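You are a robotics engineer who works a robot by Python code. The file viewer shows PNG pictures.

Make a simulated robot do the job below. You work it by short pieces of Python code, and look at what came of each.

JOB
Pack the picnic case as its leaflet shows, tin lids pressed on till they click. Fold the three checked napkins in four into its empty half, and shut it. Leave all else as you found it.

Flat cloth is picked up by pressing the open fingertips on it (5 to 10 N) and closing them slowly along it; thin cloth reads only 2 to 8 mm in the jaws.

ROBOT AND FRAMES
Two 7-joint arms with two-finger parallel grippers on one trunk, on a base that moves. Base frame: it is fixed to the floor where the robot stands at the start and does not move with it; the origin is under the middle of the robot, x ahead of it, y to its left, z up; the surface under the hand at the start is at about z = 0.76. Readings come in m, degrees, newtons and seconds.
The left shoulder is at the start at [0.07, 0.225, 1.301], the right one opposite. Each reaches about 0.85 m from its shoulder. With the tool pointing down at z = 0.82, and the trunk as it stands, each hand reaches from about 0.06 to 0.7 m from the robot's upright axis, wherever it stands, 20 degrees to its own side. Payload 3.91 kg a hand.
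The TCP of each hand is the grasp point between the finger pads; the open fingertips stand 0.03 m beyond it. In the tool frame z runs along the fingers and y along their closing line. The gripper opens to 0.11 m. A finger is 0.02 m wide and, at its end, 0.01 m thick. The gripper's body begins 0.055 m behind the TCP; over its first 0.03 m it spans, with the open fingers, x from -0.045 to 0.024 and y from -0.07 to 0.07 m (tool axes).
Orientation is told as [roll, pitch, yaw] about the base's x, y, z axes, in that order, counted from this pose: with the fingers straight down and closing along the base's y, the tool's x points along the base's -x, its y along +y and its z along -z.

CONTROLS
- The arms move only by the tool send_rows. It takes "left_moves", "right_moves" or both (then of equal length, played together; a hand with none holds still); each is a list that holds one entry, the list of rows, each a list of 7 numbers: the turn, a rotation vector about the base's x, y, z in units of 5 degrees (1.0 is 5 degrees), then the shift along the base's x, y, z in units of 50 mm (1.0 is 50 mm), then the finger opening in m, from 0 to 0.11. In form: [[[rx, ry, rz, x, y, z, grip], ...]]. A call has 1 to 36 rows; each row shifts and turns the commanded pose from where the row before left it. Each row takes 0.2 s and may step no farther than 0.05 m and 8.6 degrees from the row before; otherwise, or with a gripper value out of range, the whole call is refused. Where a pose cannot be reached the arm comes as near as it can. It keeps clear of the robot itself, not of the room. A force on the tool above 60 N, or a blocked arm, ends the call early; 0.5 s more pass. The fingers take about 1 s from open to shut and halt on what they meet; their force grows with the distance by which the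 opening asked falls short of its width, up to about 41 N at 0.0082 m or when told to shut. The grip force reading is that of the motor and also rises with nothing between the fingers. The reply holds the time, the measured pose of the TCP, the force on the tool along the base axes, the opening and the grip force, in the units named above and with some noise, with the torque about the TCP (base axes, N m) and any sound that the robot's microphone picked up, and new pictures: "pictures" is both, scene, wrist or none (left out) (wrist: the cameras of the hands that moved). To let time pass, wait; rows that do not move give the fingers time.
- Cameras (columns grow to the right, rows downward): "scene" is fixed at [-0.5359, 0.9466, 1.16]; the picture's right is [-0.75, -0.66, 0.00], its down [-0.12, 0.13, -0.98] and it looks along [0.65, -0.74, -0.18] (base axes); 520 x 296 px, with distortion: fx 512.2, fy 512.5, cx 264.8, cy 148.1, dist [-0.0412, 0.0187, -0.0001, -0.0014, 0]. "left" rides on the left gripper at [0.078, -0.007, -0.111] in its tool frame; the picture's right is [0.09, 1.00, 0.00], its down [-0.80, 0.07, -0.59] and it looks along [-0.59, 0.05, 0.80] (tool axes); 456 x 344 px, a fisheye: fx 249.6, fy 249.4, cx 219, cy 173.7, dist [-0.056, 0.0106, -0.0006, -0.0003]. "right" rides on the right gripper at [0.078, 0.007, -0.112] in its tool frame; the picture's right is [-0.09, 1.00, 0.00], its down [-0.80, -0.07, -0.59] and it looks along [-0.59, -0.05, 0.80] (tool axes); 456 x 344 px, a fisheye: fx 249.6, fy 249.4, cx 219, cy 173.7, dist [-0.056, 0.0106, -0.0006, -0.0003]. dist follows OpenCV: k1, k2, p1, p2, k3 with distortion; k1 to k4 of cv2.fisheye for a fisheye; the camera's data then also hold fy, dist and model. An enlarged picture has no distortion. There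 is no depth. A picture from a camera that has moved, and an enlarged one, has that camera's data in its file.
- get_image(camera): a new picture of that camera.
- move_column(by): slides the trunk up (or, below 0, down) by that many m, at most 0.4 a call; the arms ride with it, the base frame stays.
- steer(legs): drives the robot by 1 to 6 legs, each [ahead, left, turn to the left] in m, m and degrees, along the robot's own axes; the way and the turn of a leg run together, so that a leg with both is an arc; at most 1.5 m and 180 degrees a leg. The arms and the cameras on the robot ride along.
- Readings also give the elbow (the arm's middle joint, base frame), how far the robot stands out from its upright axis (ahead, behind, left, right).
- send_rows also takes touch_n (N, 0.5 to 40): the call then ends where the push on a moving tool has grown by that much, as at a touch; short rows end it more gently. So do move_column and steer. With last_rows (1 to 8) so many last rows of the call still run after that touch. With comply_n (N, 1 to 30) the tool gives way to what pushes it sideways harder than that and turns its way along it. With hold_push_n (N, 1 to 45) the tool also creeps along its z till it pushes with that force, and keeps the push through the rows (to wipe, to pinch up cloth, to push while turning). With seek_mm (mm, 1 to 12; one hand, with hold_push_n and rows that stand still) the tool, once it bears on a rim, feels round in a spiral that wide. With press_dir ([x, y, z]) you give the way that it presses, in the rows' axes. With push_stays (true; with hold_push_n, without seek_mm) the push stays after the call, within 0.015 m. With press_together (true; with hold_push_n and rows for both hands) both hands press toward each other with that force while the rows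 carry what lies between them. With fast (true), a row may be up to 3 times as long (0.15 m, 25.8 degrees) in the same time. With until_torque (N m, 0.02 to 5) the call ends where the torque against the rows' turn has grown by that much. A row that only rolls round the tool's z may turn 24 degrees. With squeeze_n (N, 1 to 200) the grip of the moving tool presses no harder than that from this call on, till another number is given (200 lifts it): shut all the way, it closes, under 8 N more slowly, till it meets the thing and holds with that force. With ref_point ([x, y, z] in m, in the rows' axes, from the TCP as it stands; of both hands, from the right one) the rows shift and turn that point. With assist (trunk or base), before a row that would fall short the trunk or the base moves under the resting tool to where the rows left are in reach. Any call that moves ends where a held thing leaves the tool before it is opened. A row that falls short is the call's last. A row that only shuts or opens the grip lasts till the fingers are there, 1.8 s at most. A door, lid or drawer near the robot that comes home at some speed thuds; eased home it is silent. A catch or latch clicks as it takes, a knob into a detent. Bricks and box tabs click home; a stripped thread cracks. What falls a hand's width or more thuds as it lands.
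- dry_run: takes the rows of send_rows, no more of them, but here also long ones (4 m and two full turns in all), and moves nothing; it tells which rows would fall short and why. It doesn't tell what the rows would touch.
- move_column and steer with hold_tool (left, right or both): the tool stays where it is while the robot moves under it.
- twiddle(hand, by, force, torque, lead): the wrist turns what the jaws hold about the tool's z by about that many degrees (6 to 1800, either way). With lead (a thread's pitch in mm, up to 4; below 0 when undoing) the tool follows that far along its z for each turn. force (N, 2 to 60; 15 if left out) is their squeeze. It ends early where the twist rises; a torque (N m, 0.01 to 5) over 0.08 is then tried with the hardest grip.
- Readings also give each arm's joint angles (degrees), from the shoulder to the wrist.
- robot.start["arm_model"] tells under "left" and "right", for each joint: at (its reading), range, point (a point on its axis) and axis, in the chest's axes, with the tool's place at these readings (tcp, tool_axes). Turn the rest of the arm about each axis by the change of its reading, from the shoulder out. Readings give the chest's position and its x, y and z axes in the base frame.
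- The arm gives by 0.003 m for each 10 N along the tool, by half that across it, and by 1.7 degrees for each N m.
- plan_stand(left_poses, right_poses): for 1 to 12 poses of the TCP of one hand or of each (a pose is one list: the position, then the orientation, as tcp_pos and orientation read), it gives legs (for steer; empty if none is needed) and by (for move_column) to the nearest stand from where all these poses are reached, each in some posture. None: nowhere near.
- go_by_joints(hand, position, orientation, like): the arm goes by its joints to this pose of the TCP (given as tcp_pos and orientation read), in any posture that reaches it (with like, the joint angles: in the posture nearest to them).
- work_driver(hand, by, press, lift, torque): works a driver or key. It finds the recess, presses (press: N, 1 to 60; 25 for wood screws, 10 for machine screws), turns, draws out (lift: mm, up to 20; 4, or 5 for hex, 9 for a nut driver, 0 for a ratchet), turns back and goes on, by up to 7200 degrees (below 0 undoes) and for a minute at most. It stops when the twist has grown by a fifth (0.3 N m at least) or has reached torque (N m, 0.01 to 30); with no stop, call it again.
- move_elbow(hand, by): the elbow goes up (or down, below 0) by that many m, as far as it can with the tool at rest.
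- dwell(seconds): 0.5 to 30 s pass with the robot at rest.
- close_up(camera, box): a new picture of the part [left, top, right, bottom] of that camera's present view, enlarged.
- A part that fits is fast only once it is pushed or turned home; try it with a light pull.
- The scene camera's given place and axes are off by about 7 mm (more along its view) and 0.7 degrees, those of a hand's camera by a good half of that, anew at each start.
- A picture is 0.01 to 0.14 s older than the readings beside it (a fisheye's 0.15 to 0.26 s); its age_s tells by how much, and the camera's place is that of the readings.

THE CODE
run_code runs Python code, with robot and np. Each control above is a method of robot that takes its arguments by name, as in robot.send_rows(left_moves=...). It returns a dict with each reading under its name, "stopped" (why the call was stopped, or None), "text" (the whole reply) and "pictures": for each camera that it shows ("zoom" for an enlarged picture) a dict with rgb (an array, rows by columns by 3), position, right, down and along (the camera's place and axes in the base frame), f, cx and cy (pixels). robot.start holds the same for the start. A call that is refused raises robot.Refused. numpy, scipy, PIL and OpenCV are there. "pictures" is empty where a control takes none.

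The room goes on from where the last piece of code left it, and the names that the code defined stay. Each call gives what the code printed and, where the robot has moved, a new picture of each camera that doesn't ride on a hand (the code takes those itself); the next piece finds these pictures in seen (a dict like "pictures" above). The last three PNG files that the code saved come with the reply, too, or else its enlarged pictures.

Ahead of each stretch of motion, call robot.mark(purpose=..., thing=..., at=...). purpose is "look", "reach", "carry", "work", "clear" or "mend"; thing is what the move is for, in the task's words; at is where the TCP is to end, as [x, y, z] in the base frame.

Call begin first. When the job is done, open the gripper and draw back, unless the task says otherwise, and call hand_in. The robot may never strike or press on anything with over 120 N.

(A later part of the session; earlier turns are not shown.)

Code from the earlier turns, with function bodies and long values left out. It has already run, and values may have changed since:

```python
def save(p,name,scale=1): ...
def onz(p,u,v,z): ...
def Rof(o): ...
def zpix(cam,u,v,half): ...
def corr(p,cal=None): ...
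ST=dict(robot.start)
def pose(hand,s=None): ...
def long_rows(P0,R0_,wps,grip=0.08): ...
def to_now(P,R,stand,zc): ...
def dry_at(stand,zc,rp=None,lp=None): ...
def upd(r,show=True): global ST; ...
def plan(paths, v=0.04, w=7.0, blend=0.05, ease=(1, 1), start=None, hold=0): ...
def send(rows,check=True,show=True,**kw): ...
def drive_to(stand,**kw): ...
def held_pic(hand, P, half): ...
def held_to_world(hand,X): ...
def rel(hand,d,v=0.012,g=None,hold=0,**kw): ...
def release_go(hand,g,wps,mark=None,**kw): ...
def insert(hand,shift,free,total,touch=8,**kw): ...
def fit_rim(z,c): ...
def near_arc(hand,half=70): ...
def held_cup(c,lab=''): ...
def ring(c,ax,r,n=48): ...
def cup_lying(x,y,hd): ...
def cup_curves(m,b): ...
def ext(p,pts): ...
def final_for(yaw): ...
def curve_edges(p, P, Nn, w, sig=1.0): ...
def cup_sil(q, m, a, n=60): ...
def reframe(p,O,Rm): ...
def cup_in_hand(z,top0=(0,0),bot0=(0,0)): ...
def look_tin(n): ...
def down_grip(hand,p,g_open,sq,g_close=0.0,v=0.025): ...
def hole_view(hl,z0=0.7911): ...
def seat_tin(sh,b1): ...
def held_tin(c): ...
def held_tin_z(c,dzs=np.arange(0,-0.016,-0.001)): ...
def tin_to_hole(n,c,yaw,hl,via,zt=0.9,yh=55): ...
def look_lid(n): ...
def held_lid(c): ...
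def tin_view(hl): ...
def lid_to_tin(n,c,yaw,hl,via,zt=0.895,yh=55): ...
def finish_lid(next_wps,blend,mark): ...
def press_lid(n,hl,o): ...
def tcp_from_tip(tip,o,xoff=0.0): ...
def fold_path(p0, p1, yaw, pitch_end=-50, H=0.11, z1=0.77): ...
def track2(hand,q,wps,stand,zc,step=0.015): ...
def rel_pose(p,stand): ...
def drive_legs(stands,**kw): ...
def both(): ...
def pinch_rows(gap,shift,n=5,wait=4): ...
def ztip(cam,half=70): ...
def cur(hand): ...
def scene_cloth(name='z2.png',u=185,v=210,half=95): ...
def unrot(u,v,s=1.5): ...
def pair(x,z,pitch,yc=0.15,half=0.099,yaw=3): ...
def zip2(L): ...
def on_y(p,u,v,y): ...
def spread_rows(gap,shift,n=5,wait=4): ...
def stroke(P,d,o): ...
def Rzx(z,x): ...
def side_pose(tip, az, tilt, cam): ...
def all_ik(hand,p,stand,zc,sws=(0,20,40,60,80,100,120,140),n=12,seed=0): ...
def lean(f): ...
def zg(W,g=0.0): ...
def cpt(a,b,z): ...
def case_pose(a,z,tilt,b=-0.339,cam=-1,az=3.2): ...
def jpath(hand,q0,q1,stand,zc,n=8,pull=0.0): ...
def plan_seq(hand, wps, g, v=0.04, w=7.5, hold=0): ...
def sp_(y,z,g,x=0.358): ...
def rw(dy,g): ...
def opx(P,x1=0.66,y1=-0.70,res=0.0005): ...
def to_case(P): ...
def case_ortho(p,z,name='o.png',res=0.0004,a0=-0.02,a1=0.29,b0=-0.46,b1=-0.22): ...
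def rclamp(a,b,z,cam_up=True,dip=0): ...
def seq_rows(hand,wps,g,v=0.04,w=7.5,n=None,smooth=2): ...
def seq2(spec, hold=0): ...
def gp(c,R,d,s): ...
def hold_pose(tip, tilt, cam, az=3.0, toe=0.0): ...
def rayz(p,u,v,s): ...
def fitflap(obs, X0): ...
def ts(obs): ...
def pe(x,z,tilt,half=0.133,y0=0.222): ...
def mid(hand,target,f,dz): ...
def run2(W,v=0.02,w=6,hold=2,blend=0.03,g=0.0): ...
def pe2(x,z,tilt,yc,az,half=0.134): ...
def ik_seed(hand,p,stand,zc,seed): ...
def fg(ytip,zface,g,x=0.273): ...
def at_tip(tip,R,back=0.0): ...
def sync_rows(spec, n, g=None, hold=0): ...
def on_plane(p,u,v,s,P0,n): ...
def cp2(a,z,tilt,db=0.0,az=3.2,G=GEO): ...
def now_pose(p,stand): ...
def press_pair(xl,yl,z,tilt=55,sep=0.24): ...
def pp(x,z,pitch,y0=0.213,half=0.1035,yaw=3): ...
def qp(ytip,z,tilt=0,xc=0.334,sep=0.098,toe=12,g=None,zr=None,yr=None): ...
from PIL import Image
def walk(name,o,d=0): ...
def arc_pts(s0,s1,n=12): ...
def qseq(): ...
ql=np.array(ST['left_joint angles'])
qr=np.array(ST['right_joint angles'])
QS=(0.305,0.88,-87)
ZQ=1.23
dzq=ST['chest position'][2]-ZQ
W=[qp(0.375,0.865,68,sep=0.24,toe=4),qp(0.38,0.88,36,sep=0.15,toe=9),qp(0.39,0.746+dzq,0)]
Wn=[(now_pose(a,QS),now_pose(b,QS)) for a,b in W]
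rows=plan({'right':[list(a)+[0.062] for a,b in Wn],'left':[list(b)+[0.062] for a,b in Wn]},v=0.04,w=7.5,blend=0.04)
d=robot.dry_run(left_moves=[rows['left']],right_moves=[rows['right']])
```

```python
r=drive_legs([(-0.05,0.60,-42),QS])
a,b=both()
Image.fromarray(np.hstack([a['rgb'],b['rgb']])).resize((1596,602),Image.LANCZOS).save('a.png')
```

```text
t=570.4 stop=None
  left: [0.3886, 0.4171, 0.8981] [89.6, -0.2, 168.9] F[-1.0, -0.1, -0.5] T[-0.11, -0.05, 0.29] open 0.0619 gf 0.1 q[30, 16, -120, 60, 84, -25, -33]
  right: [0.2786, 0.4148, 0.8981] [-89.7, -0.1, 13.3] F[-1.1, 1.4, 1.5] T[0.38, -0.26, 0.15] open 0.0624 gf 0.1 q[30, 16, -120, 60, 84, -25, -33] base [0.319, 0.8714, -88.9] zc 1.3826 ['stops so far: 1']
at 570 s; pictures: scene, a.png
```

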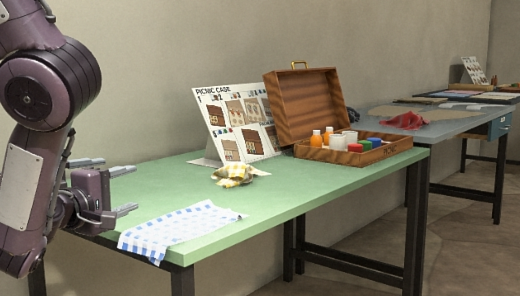

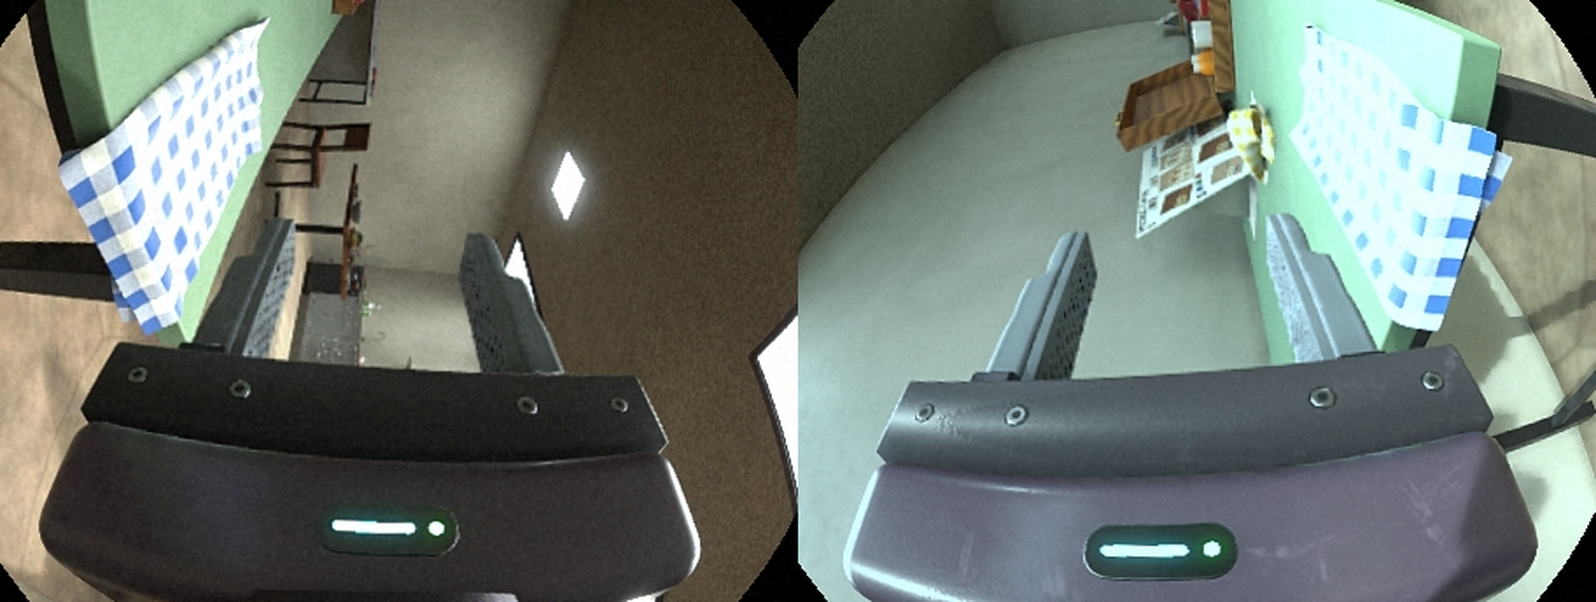

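```python
A1,B1=a,b
for nm,ul,ur in(('fold',(60,176),(639,329)),('open top',(148,335),(698,137)),('open low',(121,318),(714,157))):
    print(nm,ts([(A1,1.75,*ul),(B1,1.75,*ur)]))
```

```text
fold (array([0.3986, 0.3591, 0.7339]), array([0.0009, 0.0009]))
open top (array([0.2584, 0.3479, 0.7413]), array([0.0001, 0.0001]))
open low (array([0.2708, 0.3449, 0.7209]), array([0.0003, 0.0003]))
at 570 s; pictures: none, as the robot has not moved
```

```python
r=upd(robot.move_column(by=-0.151))
a,b=both();A2,B2=a,b
Image.fromarray(np.hstack([a['rgb'],b['rgb']])).resize((1596,602),Image.LANCZOS).save('a.png')
z=scene_cloth('z2.png',140,240,60)
```

```text
t=572.7 stop=None
  left: [0.3886, 0.4175, 0.7479] [89.6, -0.2, 169.0] F[-2.0, 0.5, -1.4] T[-0.13, 0.02, 0.47] open 0.0619 gf 0.1 q[30, 16, -120, 61, 84, -25, -33]
  right: [0.2778, 0.4147, 0.7474] [-89.7, 0.0, 13.3] F[0.3, 2.4, 0.6] T[0.32, -0.02, -0.19] open 0.0624 gf 0.0 q[30, 16, -120, 60, 84, -25, -33] base [0.3191, 0.8715, -88.9] zc 1.2314 ['stops so far: 1']
at 573 s; pictures: scene, a.png, z2.png
```

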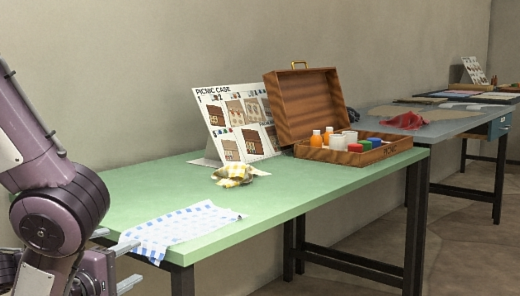

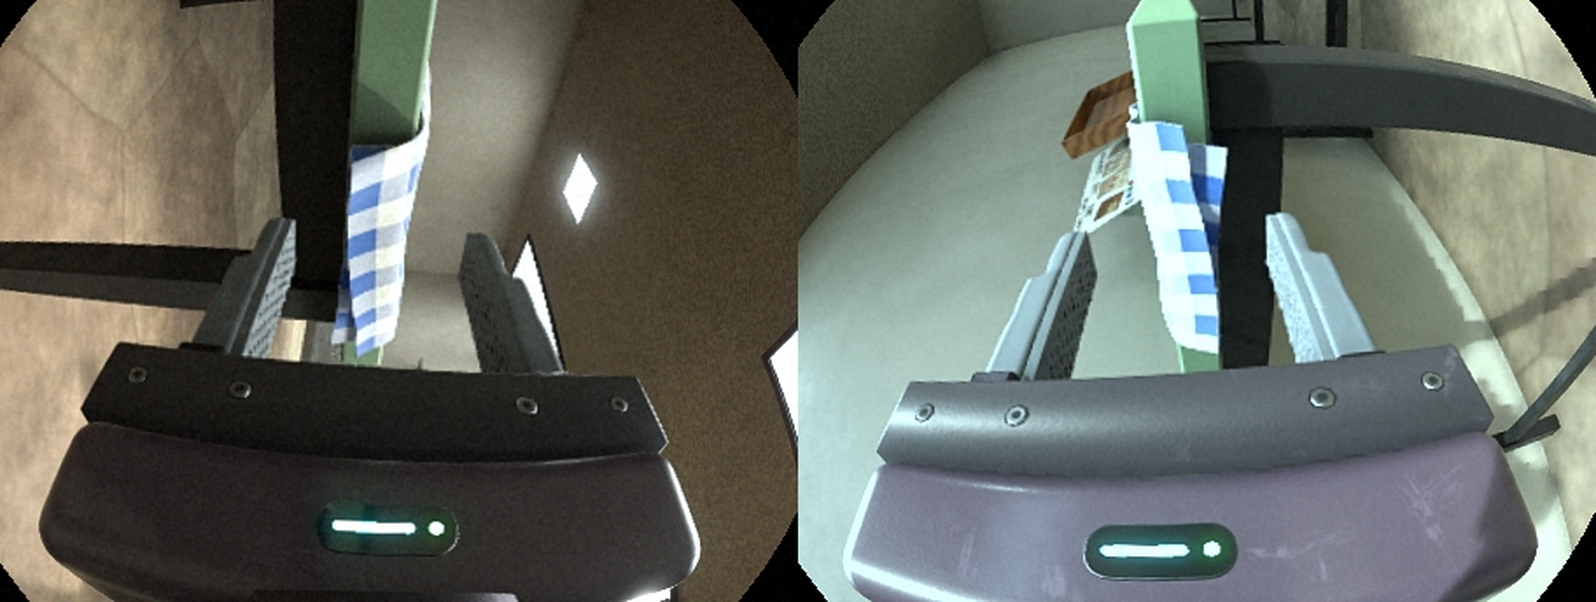

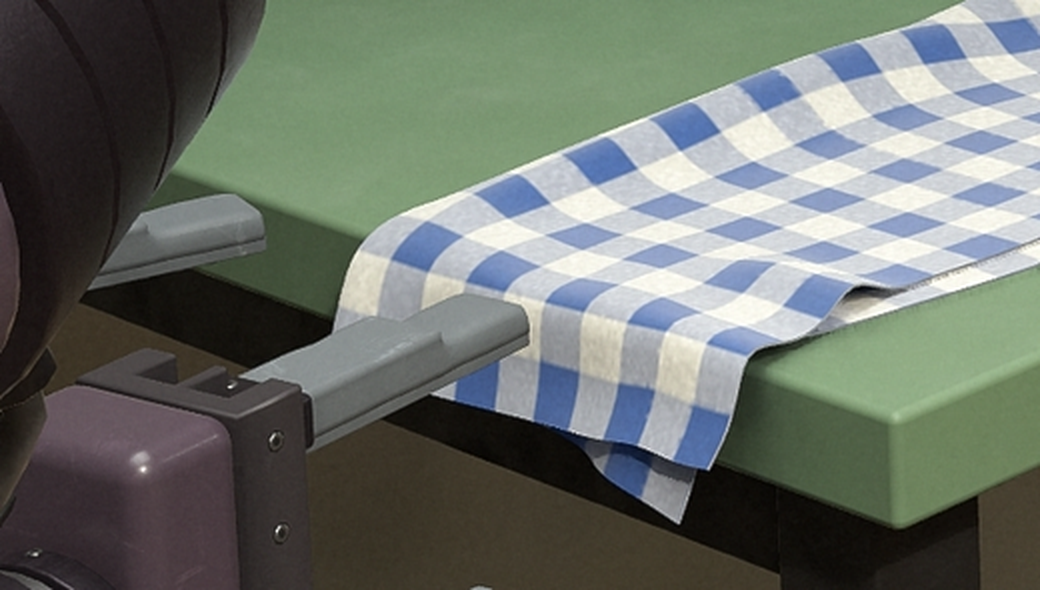

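```python
XC=0.331
def qw(y,zf,g): 
    r_,l_=qp(y,zf+g/2,0,xc=XC);return list(r_)+[g],list(l_)+[g]
def run_q(W,v=0.012,hold=2,blend=0.004,w=6):
    return send(plan({'right':[a for a,b in W],'left':[b for a,b in W]},v=v,w=w,blend=blend,hold=hold))
W=[qw(0.365,0.712,0.066),qw(0.327,0.712,0.066),qw(0.327,0.7243,0.066),qw(0.340,0.725,0.066),qw(0.348,0.7325,0.066),qw(0.351,0.741,0.06),qw(0.351,0.750,0.048),qw(0.347,0.755,0.035)]
r=run_q(W,v=0.009)
a,b=both()
Image.fromarray(np.hstack([a['rgb'],b['rgb']])).resize((1596,602),Image.LANCZOS).save('a.png')
z=scene_cloth('z2.png',140,240,60)
```

```text
t=576.1 stop=None
  left: [0.3839, 0.3789, 0.7717] [89.7, 0.0, 170.9] F[-0.8, 0.0, 1.0] T[0.22, 0.11, 0.19] open 0.0351 gf 0.1 q[24, 19, -98, 66, 73, -13, -42]
  right: [0.2743, 0.3737, 0.7714] [-90.0, 0.1, 15.1] F[-0.1, 1.0, 2.1] T[0.64, -0.07, -0.07] open 0.0354 gf 0.1 q[28, 22, -104, 67, 72, -14, -37] base [0.3191, 0.8715, -88.9] zc 1.2323 ["left joints allow a turn about the tool's z of: [140.0, -270.0]", "right joints allow a turn about the tool's z of: [270.0, -140.0]", 'stops so far: 1']
at 576 s; pictures: scene, a.png, z2.png
```

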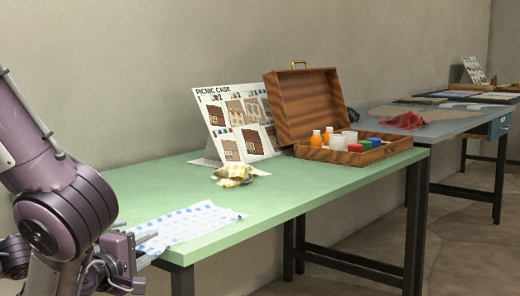

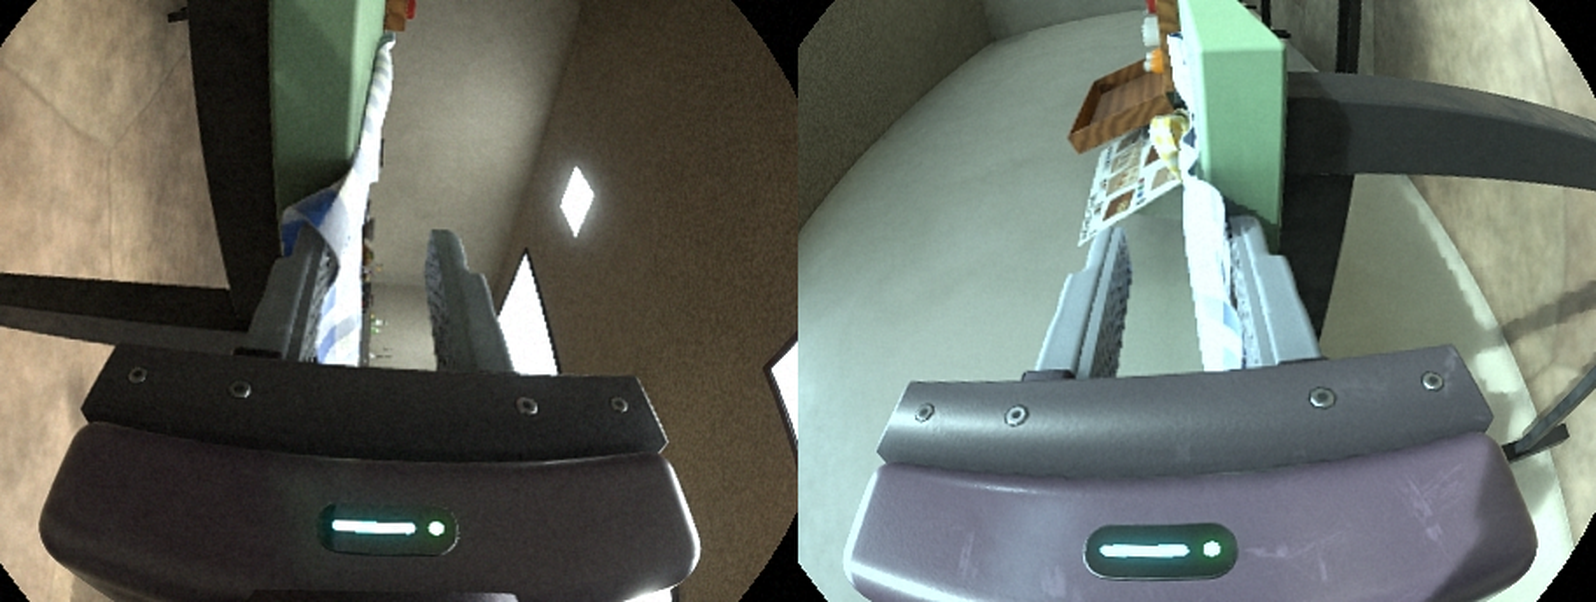

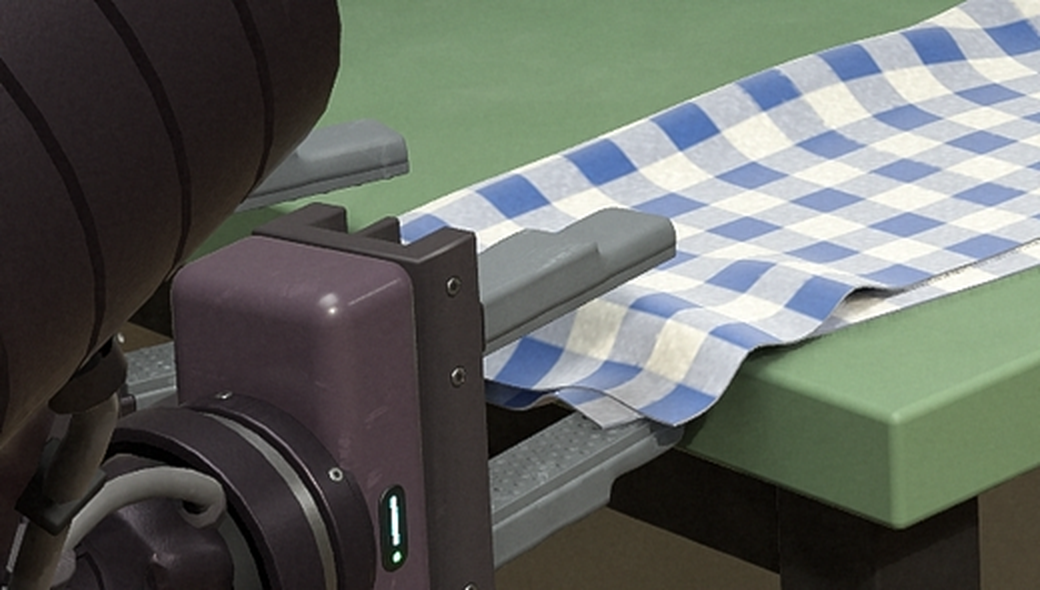

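```python
def qw2(y,zf,g,dxr=0.003):
    a,b=qw(y,zf,g);a[0]+=dxr;return a,b
r=run_q([qw2(0.3418,0.7575,0.022),qw2(0.3415,0.7585,0.012)],v=0.006,hold=0)
r=send({'right':[[0,0,0,0,0,-0.003/0.05,0.0],[0,0,0,0,0,0,0.0]],'left':[[0,0,0,0,0,-0.003/0.05,0.0],[0,0,0,0,0,0,0.0]]},check=False)
a,b=both()
Image.fromarray(np.hstack([a['rgb'],b['rgb']])).resize((1596,602),Image.LANCZOS).save('a.png')
z=scene_cloth('z2.png',140,240,60)
```

```text
t=577.0 stop=None
  left: [0.3845, 0.3744, 0.7646] [90.3, 0.1, 170.9] F[-0.8, 0.3, 1.2] T[0.33, 0.01, 0.27] open 0.012 gf 0.1 q[24, 17, -98, 62, 73, -12, -40]
  right: [0.2771, 0.3681, 0.7652] [-89.9, 0.0, 15.1] F[0.9, 0.9, 2.2] T[0.68, -0.09, 0.01] open 0.0125 gf 0.1 q[28, 20, -103, 64, 72, -13, -36] base [0.3191, 0.8715, -88.9] zc 1.2323 ["left joints allow a turn about the tool's z of: [140.0, -270.0]", "right joints allow a turn about the tool's z of: [270.0, -150.0]", 'stops so far: 1']
t=577.8 stop=None
  left: [0.3845, 0.3735, 0.7616] [90.3, 0.1, 170.9] F[-0.8, 0.3, 0.7] T[0.17, -0.02, 0.3] open 0.0018 gf 40.7 q[23, 17, -97, 61, 72, -12, -40]
  right: [0.2772, 0.3675, 0.7621] [-89.9, 0.0, 14.6] F[0.8, 2.6, 1.0] T[0.44, -0.24, -0.15] open 0.0021 gf 41.3 q[27, 20, -103, 63, 72, -13, -36] base [0.3191, 0.8715, -88.9] zc 1.2322 ["left joints allow a turn about the tool's z of: [140.0, -270.0]", "right joints allow a turn about the tool's z of: [270.0, -150.0]", 'stops so far: 1']
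at 578 s; pictures: scene, a.png, z2.png
```

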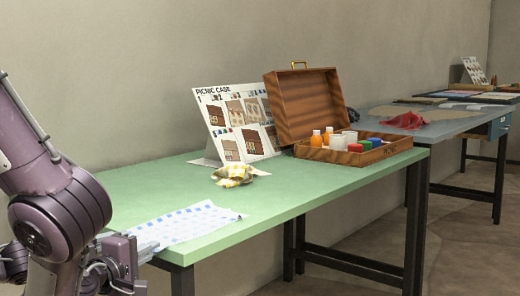

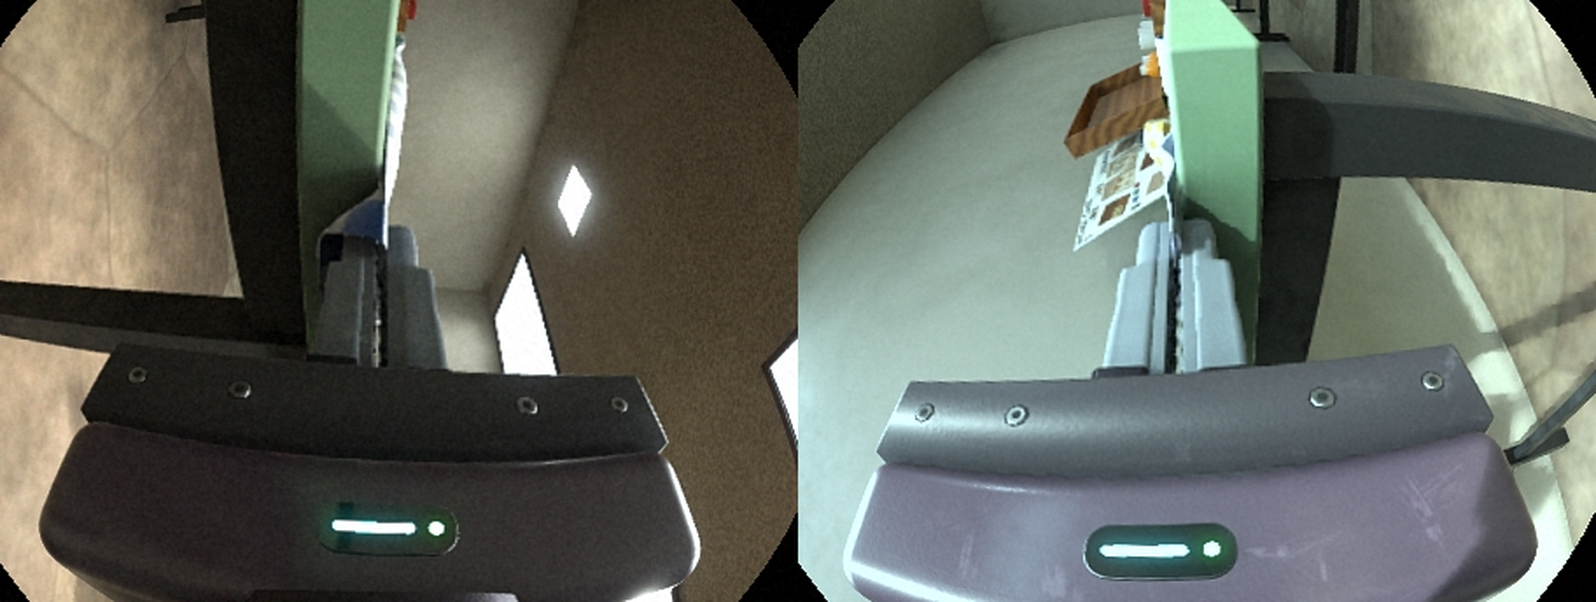

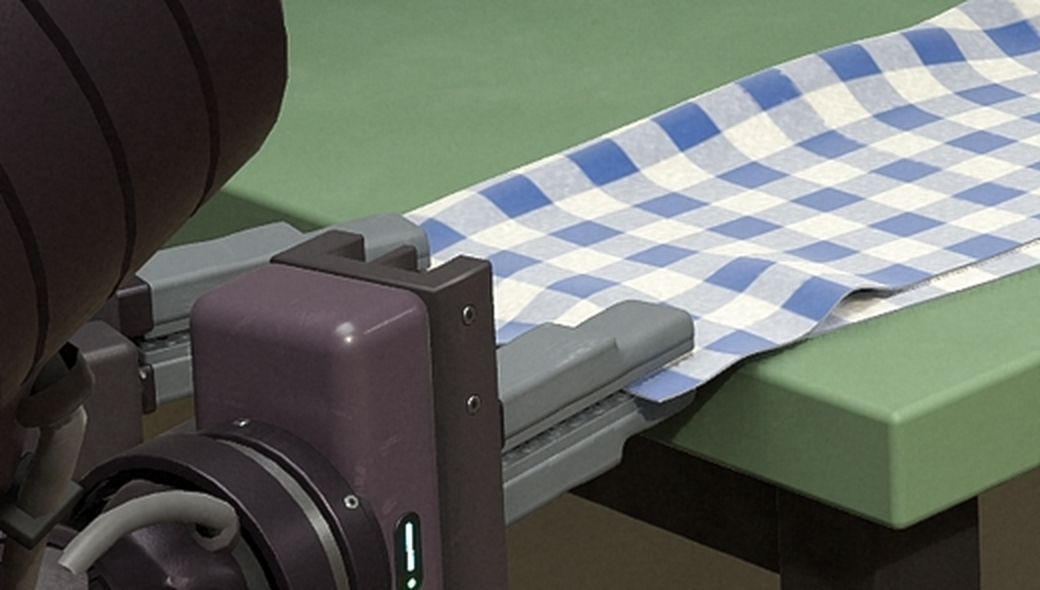

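```python
def tip(h_):
    P,R=pose(h_);return P+R[:,2]*0.03
tl_,tr_=tip('left'),tip('right');print(tl_,tr_,np.linalg.norm(tl_-tr_))
SEP=0.095;XC2=float((tl_[0]+tr_[0])/2)
QN=tuple(ST['robot x, y, heading']);ZC=1.37
def qq(y,z,t): return qp(y,z,t,xc=XC2,sep=SEP)
LIFT=[qq(0.333,0.96,25),qq(0.345,1.05,52),qq(0.385,1.12,70),qq(0.425,1.15,76)]
GB=dict(sep=SEP,tl=12,tr=-12,dz=0.0,bl=-0.2945)
CS=(-0.14,-0.91,3)
LAY=[cp2(*w,G=GB) for w in[(-0.035,1.125,76),(-0.03,1.074,74),(0.05,1.062,74),(0.11,1.03,74),(0.17,0.982,70),(0.22,0.937,64),(0.248,0.912,58),(0.23,0.884,52),(0.175,0.878,48),(0.12,0.85,50),(0.086,0.814,56),(0.079,0.80,56)]]
def dry_multi(parts):
    # parts: [(stand,zc,[(right,left)...])]
    kw={}
    for i,hand in enumerate(('right','left')):
        w=[to_now(p[i][:3],Rof(p[i][3:]),s,zc) for s,zc,W in parts for p in W]
        kw[hand+'_moves']=[long_rows(*pose(hand),w,grip=0.0)]
    return robot.dry_run(**kw)
for cs in[(-0.14,-0.91,3),(-0.11,-0.91,3)]:
    print(cs,dry_multi([(QN,ZC,LIFT),(cs,ZC,LAY)])['text'])
ql=np.array(ST['left_joint angles']);qr=np.array(ST['right_joint angles'])
o=track2('left',ql,[w[1] for w in LIFT],QN,ZC);print(o);print(track2('left',o[0],[w[1] for w in LAY],CS,ZC))
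```

```text
[0.3798 0.3439 0.7618] [0.2848 0.3385 0.762 ] 0.09514731431806511
(-0.14, -0.91, 3) every row is in reach
(-0.11, -0.91, 3) every row is in reach
(array([   4.1326,  -22.    ,  -12.2154,  127.2314,  -23.4831, -114.    ,
        -59.3761]), 31, 1, (2, np.int64(2)), -22)
(array([  2.7677,  -7.9572, -12.7799,  72.8304,   2.1296, -42.058 ,
       -84.4357]), 20, 1, (1, np.int64(6)), -22)
at 578 s; pictures: scene
```

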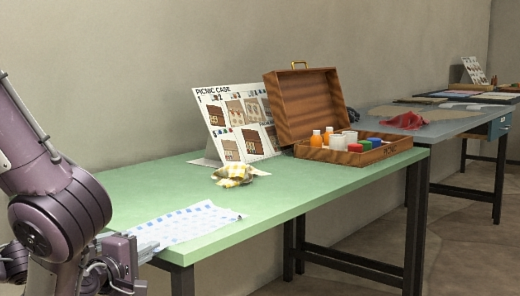

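```python
robot.mark(purpose='carry',thing='blue napkin',at=[float(x) for x in cpt(0.08,-0.339,0.83)])
r=upd(robot.move_column(by=0.138))
r=run2(LIFT[:2],v=0.022,w=5,hold=1)
a,b=both()
Image.fromarray(np.hstack([a['rgb'],b['rgb']])).resize((1596,602),Image.LANCZOS).save('a.png')
z=scene_cloth('z2.png',140,170,110)
```

```text
t=580.0 stop=None
  left: [0.3848, 0.3732, 0.8989] [90.2, 0.1, 170.8] F[-1.1, -0.1, 0.5] T[0.23, 0.06, 0.16] open 0.0018 gf 40.8 q[24, 17, -98, 62, 72, -12, -40]
  right: [0.2772, 0.368, 0.8994] [-89.8, 0.0, 14.6] F[2.1, 1.3, -1.7] T[0.12, -0.22, -0.38] open 0.0021 gf 41.3 q[27, 20, -103, 63, 72, -13, -36] base [0.3191, 0.8715, -88.9] zc 1.369 ['stops so far: 1']
t=583.4 stop=None
  left: [0.3846, 0.366, 1.074] [38.6, -9.2, 176.0] F[-1.1, 0.2, -1.5] T[-0.2, -0.06, 0.08] open 0.0018 gf 40.9 q[12, 13, -24, 116, -46, -77, -16]
  right: [0.2775, 0.3598, 1.0734] [-39.0, -9.7, 10.5] F[-0.2, 0.0, 1.3] T[0.04, -0.13, -0.31] open 0.0021 gf 41.3 q[37, 34, -46, 113, -64, -57, 26] base [0.3191, 0.8715, -88.9] zc 1.3698 ["left joints allow a turn about the tool's z of: [260.0, -220.0]", "right joints allow a turn about the tool's z of: [280.0, -250.0]", 'stops so far: 1']
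at 584 s; pictures: scene, a.png, z2.png
```

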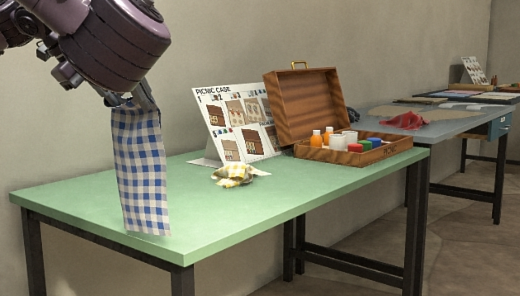

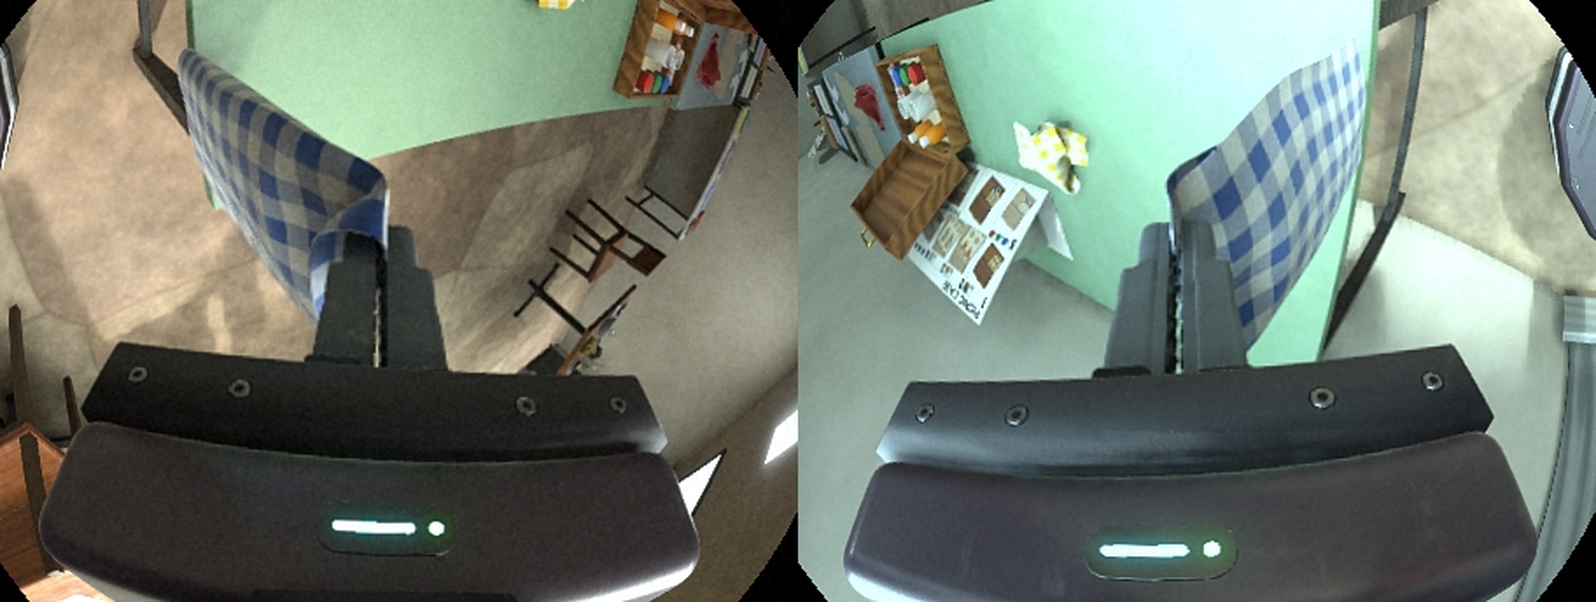

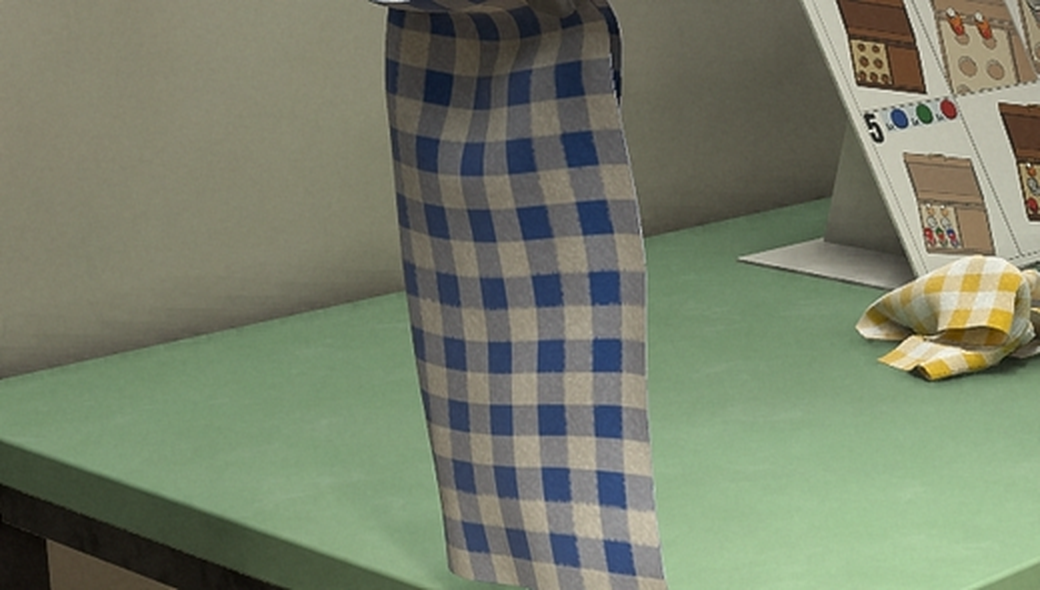

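```python
print(ST['left_elbow'],ST['right_elbow'],ST['stands out'])
for nm,L in(('orig',LIFT[2:]),('low tilt',[qq(0.37,1.11,60),qq(0.40,1.15,64)])):
    rows=plan({'right':[list(a)+[0] for a,b in L],'left':[list(b)+[0] for a,b in L]},v=0.022,w=5,blend=0.03)
    print(nm,robot.dry_run(left_moves=[rows['left']],right_moves=[rows['right']])['text'])
    print(dry_multi([(QN,ZC,L),(CS,ZC,LAY)])['text'])
    for h_,i in(('left',1),('right',0)):
        o=track2(h_,np.array(ST[h_+'_joint angles']),[w[i] for w in L],QN,ZC);print('  ',h_,np.round(o[0]),o[1:])
```

```text
[0.611, 0.733, 1.085] [-0.05, 0.632, 1.172] [0.54, 0.26, 0.35, 0.46]
orig every row is in reach
every row is in reach
   left [   7.  -11.  -20.  128.   -5. -114.  -66.] (29, 1, (1, np.int64(6)), -22)
   right [ 94.  37. -82. 117. -83.  -4.  77.] (0, 1, (1, np.int64(5)), 30)
low tilt every row is in reach
every row is in reach
   left [   7.  -22.  -11.  126.  -35. -113.  -52.] (0, 1, (1, np.int64(2)), -22)
   right [ 87.  38. -78. 121. -83. -19.  75.] (0, 1, (1, np.int64(5)), 30)
at 584 s; pictures: scene
```

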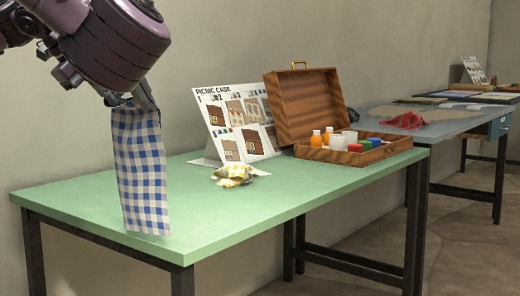

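```python
r=run2([qq(0.37,1.11,61),qq(0.405,1.15,66)],v=0.022,w=5,hold=0)
r=drive_legs([(-0.05,0.60,-42),(-0.16,0.15,3)])
print(ST['stands out'],ST['left_elbow'],ST['right_elbow'])
```

```text
t=588.8 stop=None
  left: [0.3817, 0.4191, 1.1769] [24.5, -11.1, 177.7] F[-0.1, 0.6, -1.3] T[-0.15, -0.15, -0.08] open 0.0018 gf 40.8 q[105, 36, -95, 122, -73, -12, 85]
  right: [0.2749, 0.4139, 1.1773] [-24.3, -11.1, 7.9] F[-0.2, 0.7, 2.0] T[0.02, 0.06, -0.22] open 0.0021 gf 40.8 q[88, 38, -77, 121, -84, -16, 76] base [0.3191, 0.8715, -88.9] zc 1.3687 ["left joints allow a turn about the tool's z of: [270.0, -90.0]", "right joints allow a turn about the tool's z of: [90.0, -250.0]", 'stops so far: 1']
t=595.0 stop=None
  left: [0.3136, 0.2445, 1.177] [24.5, -11.2, -87.8] F[-1.0, -0.8, -1.5] T[0.08, -0.25, 0.02] open 0.0018 gf 40.8 q[105, 36, -95, 123, -73, -12, 86]
  right: [0.3268, 0.1378, 1.1772] [-24.3, -11.0, 102.1] F[-1.2, -1.1, 0.5] T[0.22, -0.2, -0.16] open 0.0021 gf 41.0 q[88, 38, -77, 121, -84, -16, 76] base [-0.1343, 0.1563, 5.2] zc 1.3687 ['stops so far: 1']
[0.49, 0.26, 0.45, 0.46] [0.145, 0.565, 1.433] [0.216, -0.213, 1.366]
at 596 s; pictures: scene
```

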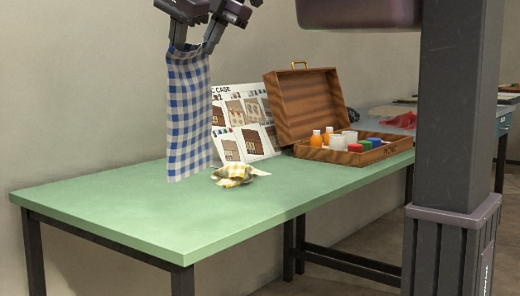

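```python
r=drive_to((-0.14,-0.915,3))
a,b=both()
Image.fromarray(np.hstack([a['rgb'],b['rgb']])).resize((1596,602),Image.LANCZOS).save('a.png')
print(to_case(tip('left')[:2]) if True else '',to_case(tip('right')[:2]))
```

```text
t=602.3 stop=None
  left: [0.3144, -0.8626, 1.1769] [24.5, -11.2, -89.9] F[-0.3, -0.9, 0.0] T[0.22, -0.17, -0.01] open 0.0018 gf 40.9 q[105, 36, -95, 123, -73, -12, 86]
  right: [0.3236, -0.9697, 1.177] [-24.3, -11.0, 100.0] F[-0.8, -0.1, -0.3] T[0.11, -0.06, -0.3] open 0.0021 gf 40.7 q[88, 38, -77, 121, -84, -16, 76] base [-0.1376, -0.9354, 3.1] zc 1.3687 ['stops so far: 1']
Traceback (most recent call last):
  File "code224", line 4, in <module>
    print(to_case(tip('left')[:2]) if True else '',to_case(tip('right')[:2]))
          ~~~~~~~^^^^^^^^^^^^^^^^^
  File "code135", line 1, in to_case
    def to_case(P): d=np.array(P[:2])-C0;return np.round([d@ca,d@cb,P[2]],3)
                                                                    ~^^^
IndexError: index 2 is out of bounds for axis 0 with size 2
at 603 s; pictures: scene, a.png
```

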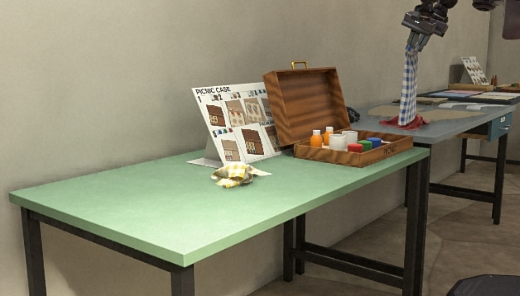

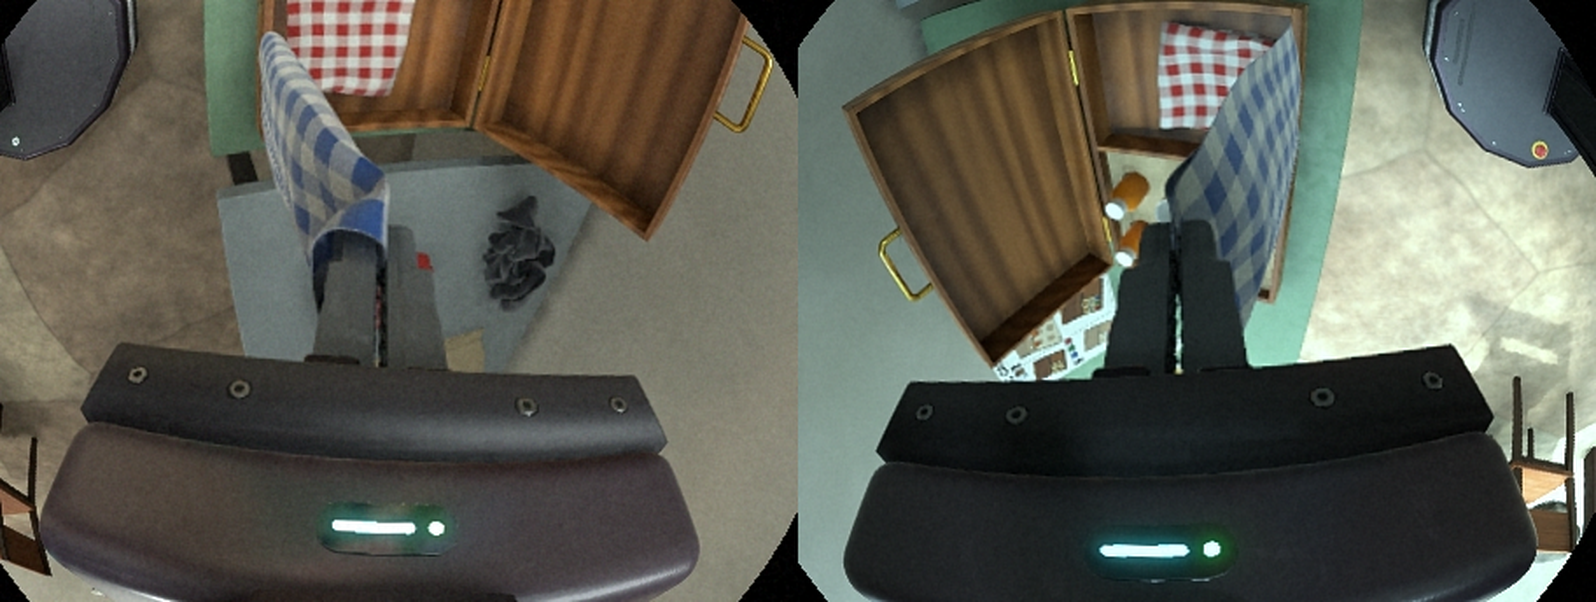

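```python
print(to_case(tip('left')),to_case(tip('right')))
A3,B3=a,b
z=zpix('scene',410,85,50);save(z,'z2.png',2);Z3=z
za=zpix('left',165,50,50);zb=zpix('right',265,50,50)
Image.fromarray(np.hstack([za['rgb'],zb['rgb']])).resize((1596,602),Image.LANCZOS).save('a.png');print(za['rgb'].shape)
```

```text
[-0.014 -0.324  1.15 ] [-0.011 -0.418  1.15 ]
(456, 456, 3)
at 603 s; pictures: z2.png, a.png
```

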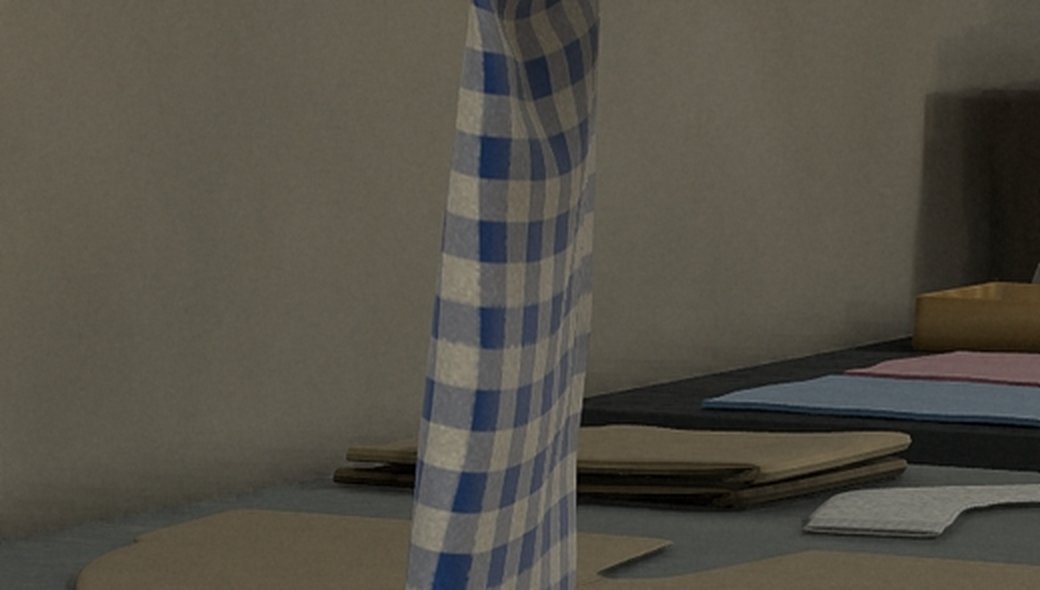

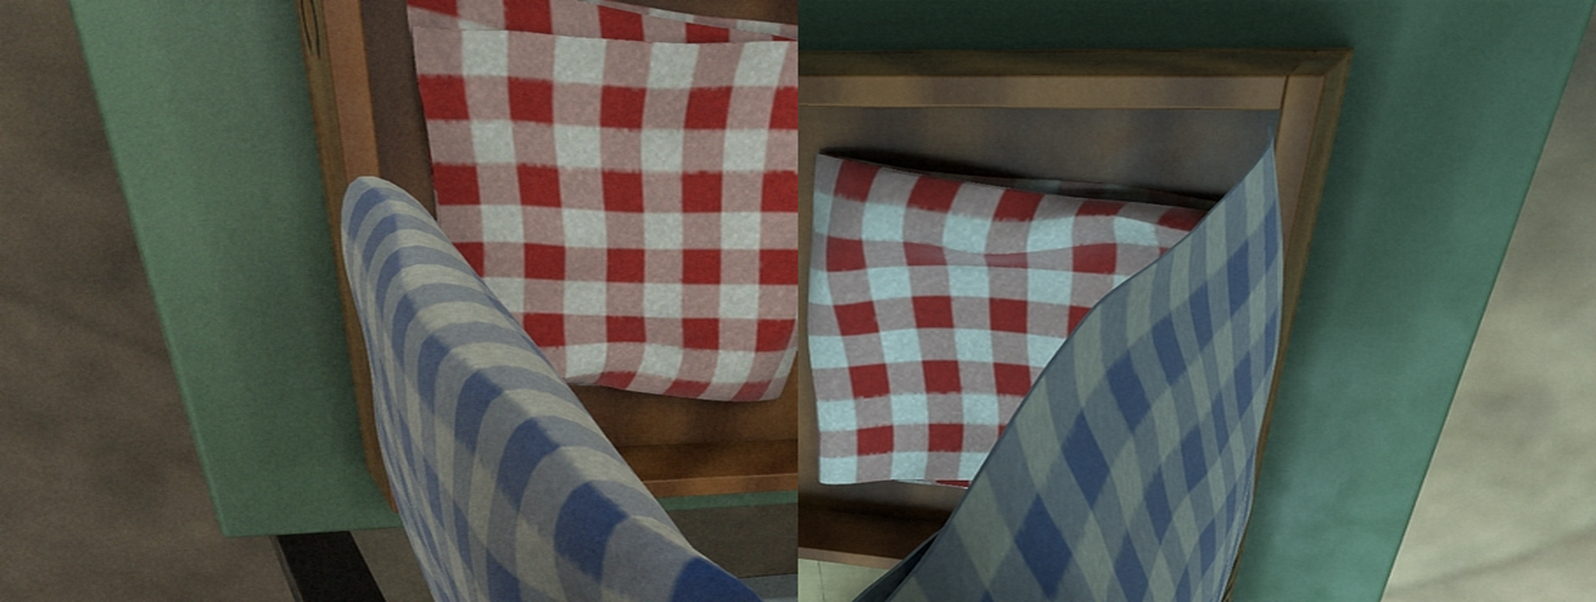

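```python
za['cam']='left';zb['cam']='right'
for zz in(0.868,0.878):
    print(to_case(onz(corr(za),365/1.75,178/1.75,zz)),to_case(onz(corr(zb),(1271-798)/1.75,128/1.75,zz)))
z=zpix('scene',408,112,30);save(z,'z2.png',2)
```

```text
[-0.004 -0.29   0.868] [ 0.003 -0.454  0.868]
[-0.005 -0.288  0.878] [ 0.001 -0.456  0.878]
at 603 s; pictures: z2.png
```

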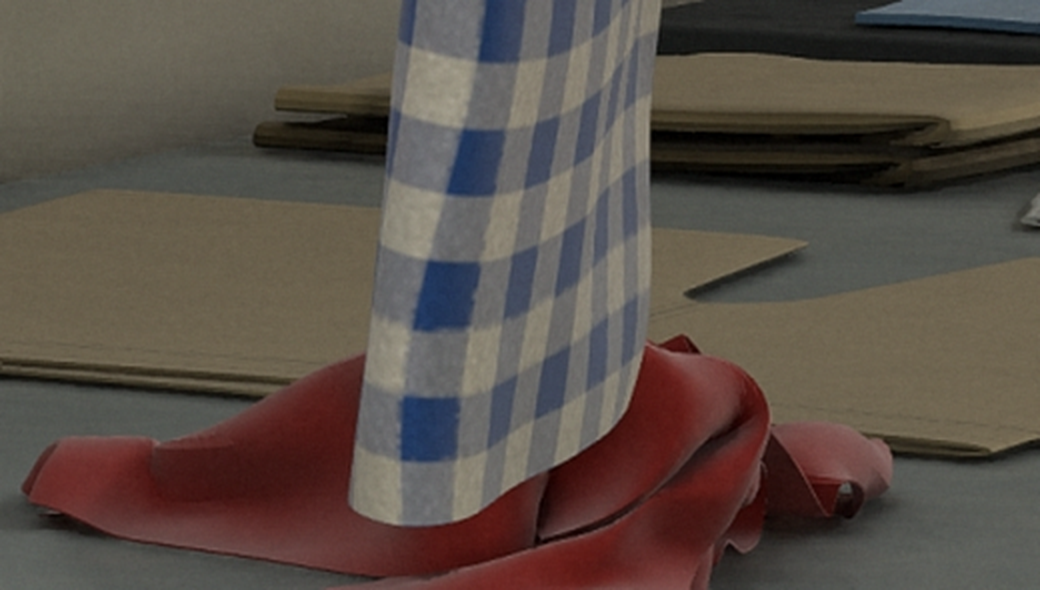

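```python
GB['bl']=-0.2915
robot.mark(purpose='work',thing='blue napkin, second fold into the case',at=[float(x) for x in cpt(0.04,-0.339,0.83)])
W=[cp2(*w,G=GB) for w in[(-0.036,1.115,69),(-0.04,1.066,72),(0.03,1.054,72),(0.09,1.022,72),(0.15,0.975,70),(0.2,0.93,64),(0.226,0.908,58)]]
r=run2(W,v=0.02,w=5,hold=2)
a,b=both()
Image.fromarray(np.hstack([a['rgb'],b['rgb']])).resize((1596,602),Image.LANCZOS).save('a.png')
z=zpix('scene',385,125,45);save(z,'z2.png',2)
```

```text
t=607.9 stop=None
  left: [0.5489, -0.8175, 0.9324] [32.6, -10.2, -93.2] F[-0.9, -1.6, 0.5] T[0.24, -0.07, 0.28] open 0.0018 gf 41.1 q[76, 17, -112, 56, -29, -9, 37]
  right: [0.5551, -0.9253, 0.9318] [-32.4, -10.3, 99.8] F[-1.9, 1.4, -0.8] T[-0.08, -0.07, -0.37] open 0.0021 gf 41.5 q[73, 9, -106, 49, -32, -11, 35] base [-0.1376, -0.9355, 3.1] zc 1.3688 ["left joints allow a turn about the tool's z of: [240.0, -260.0]", "right joints allow a turn about the tool's z of: [250.0, -240.0]", 'stops so far: 1']
at 608 s; pictures: scene, a.png, z2.png
```

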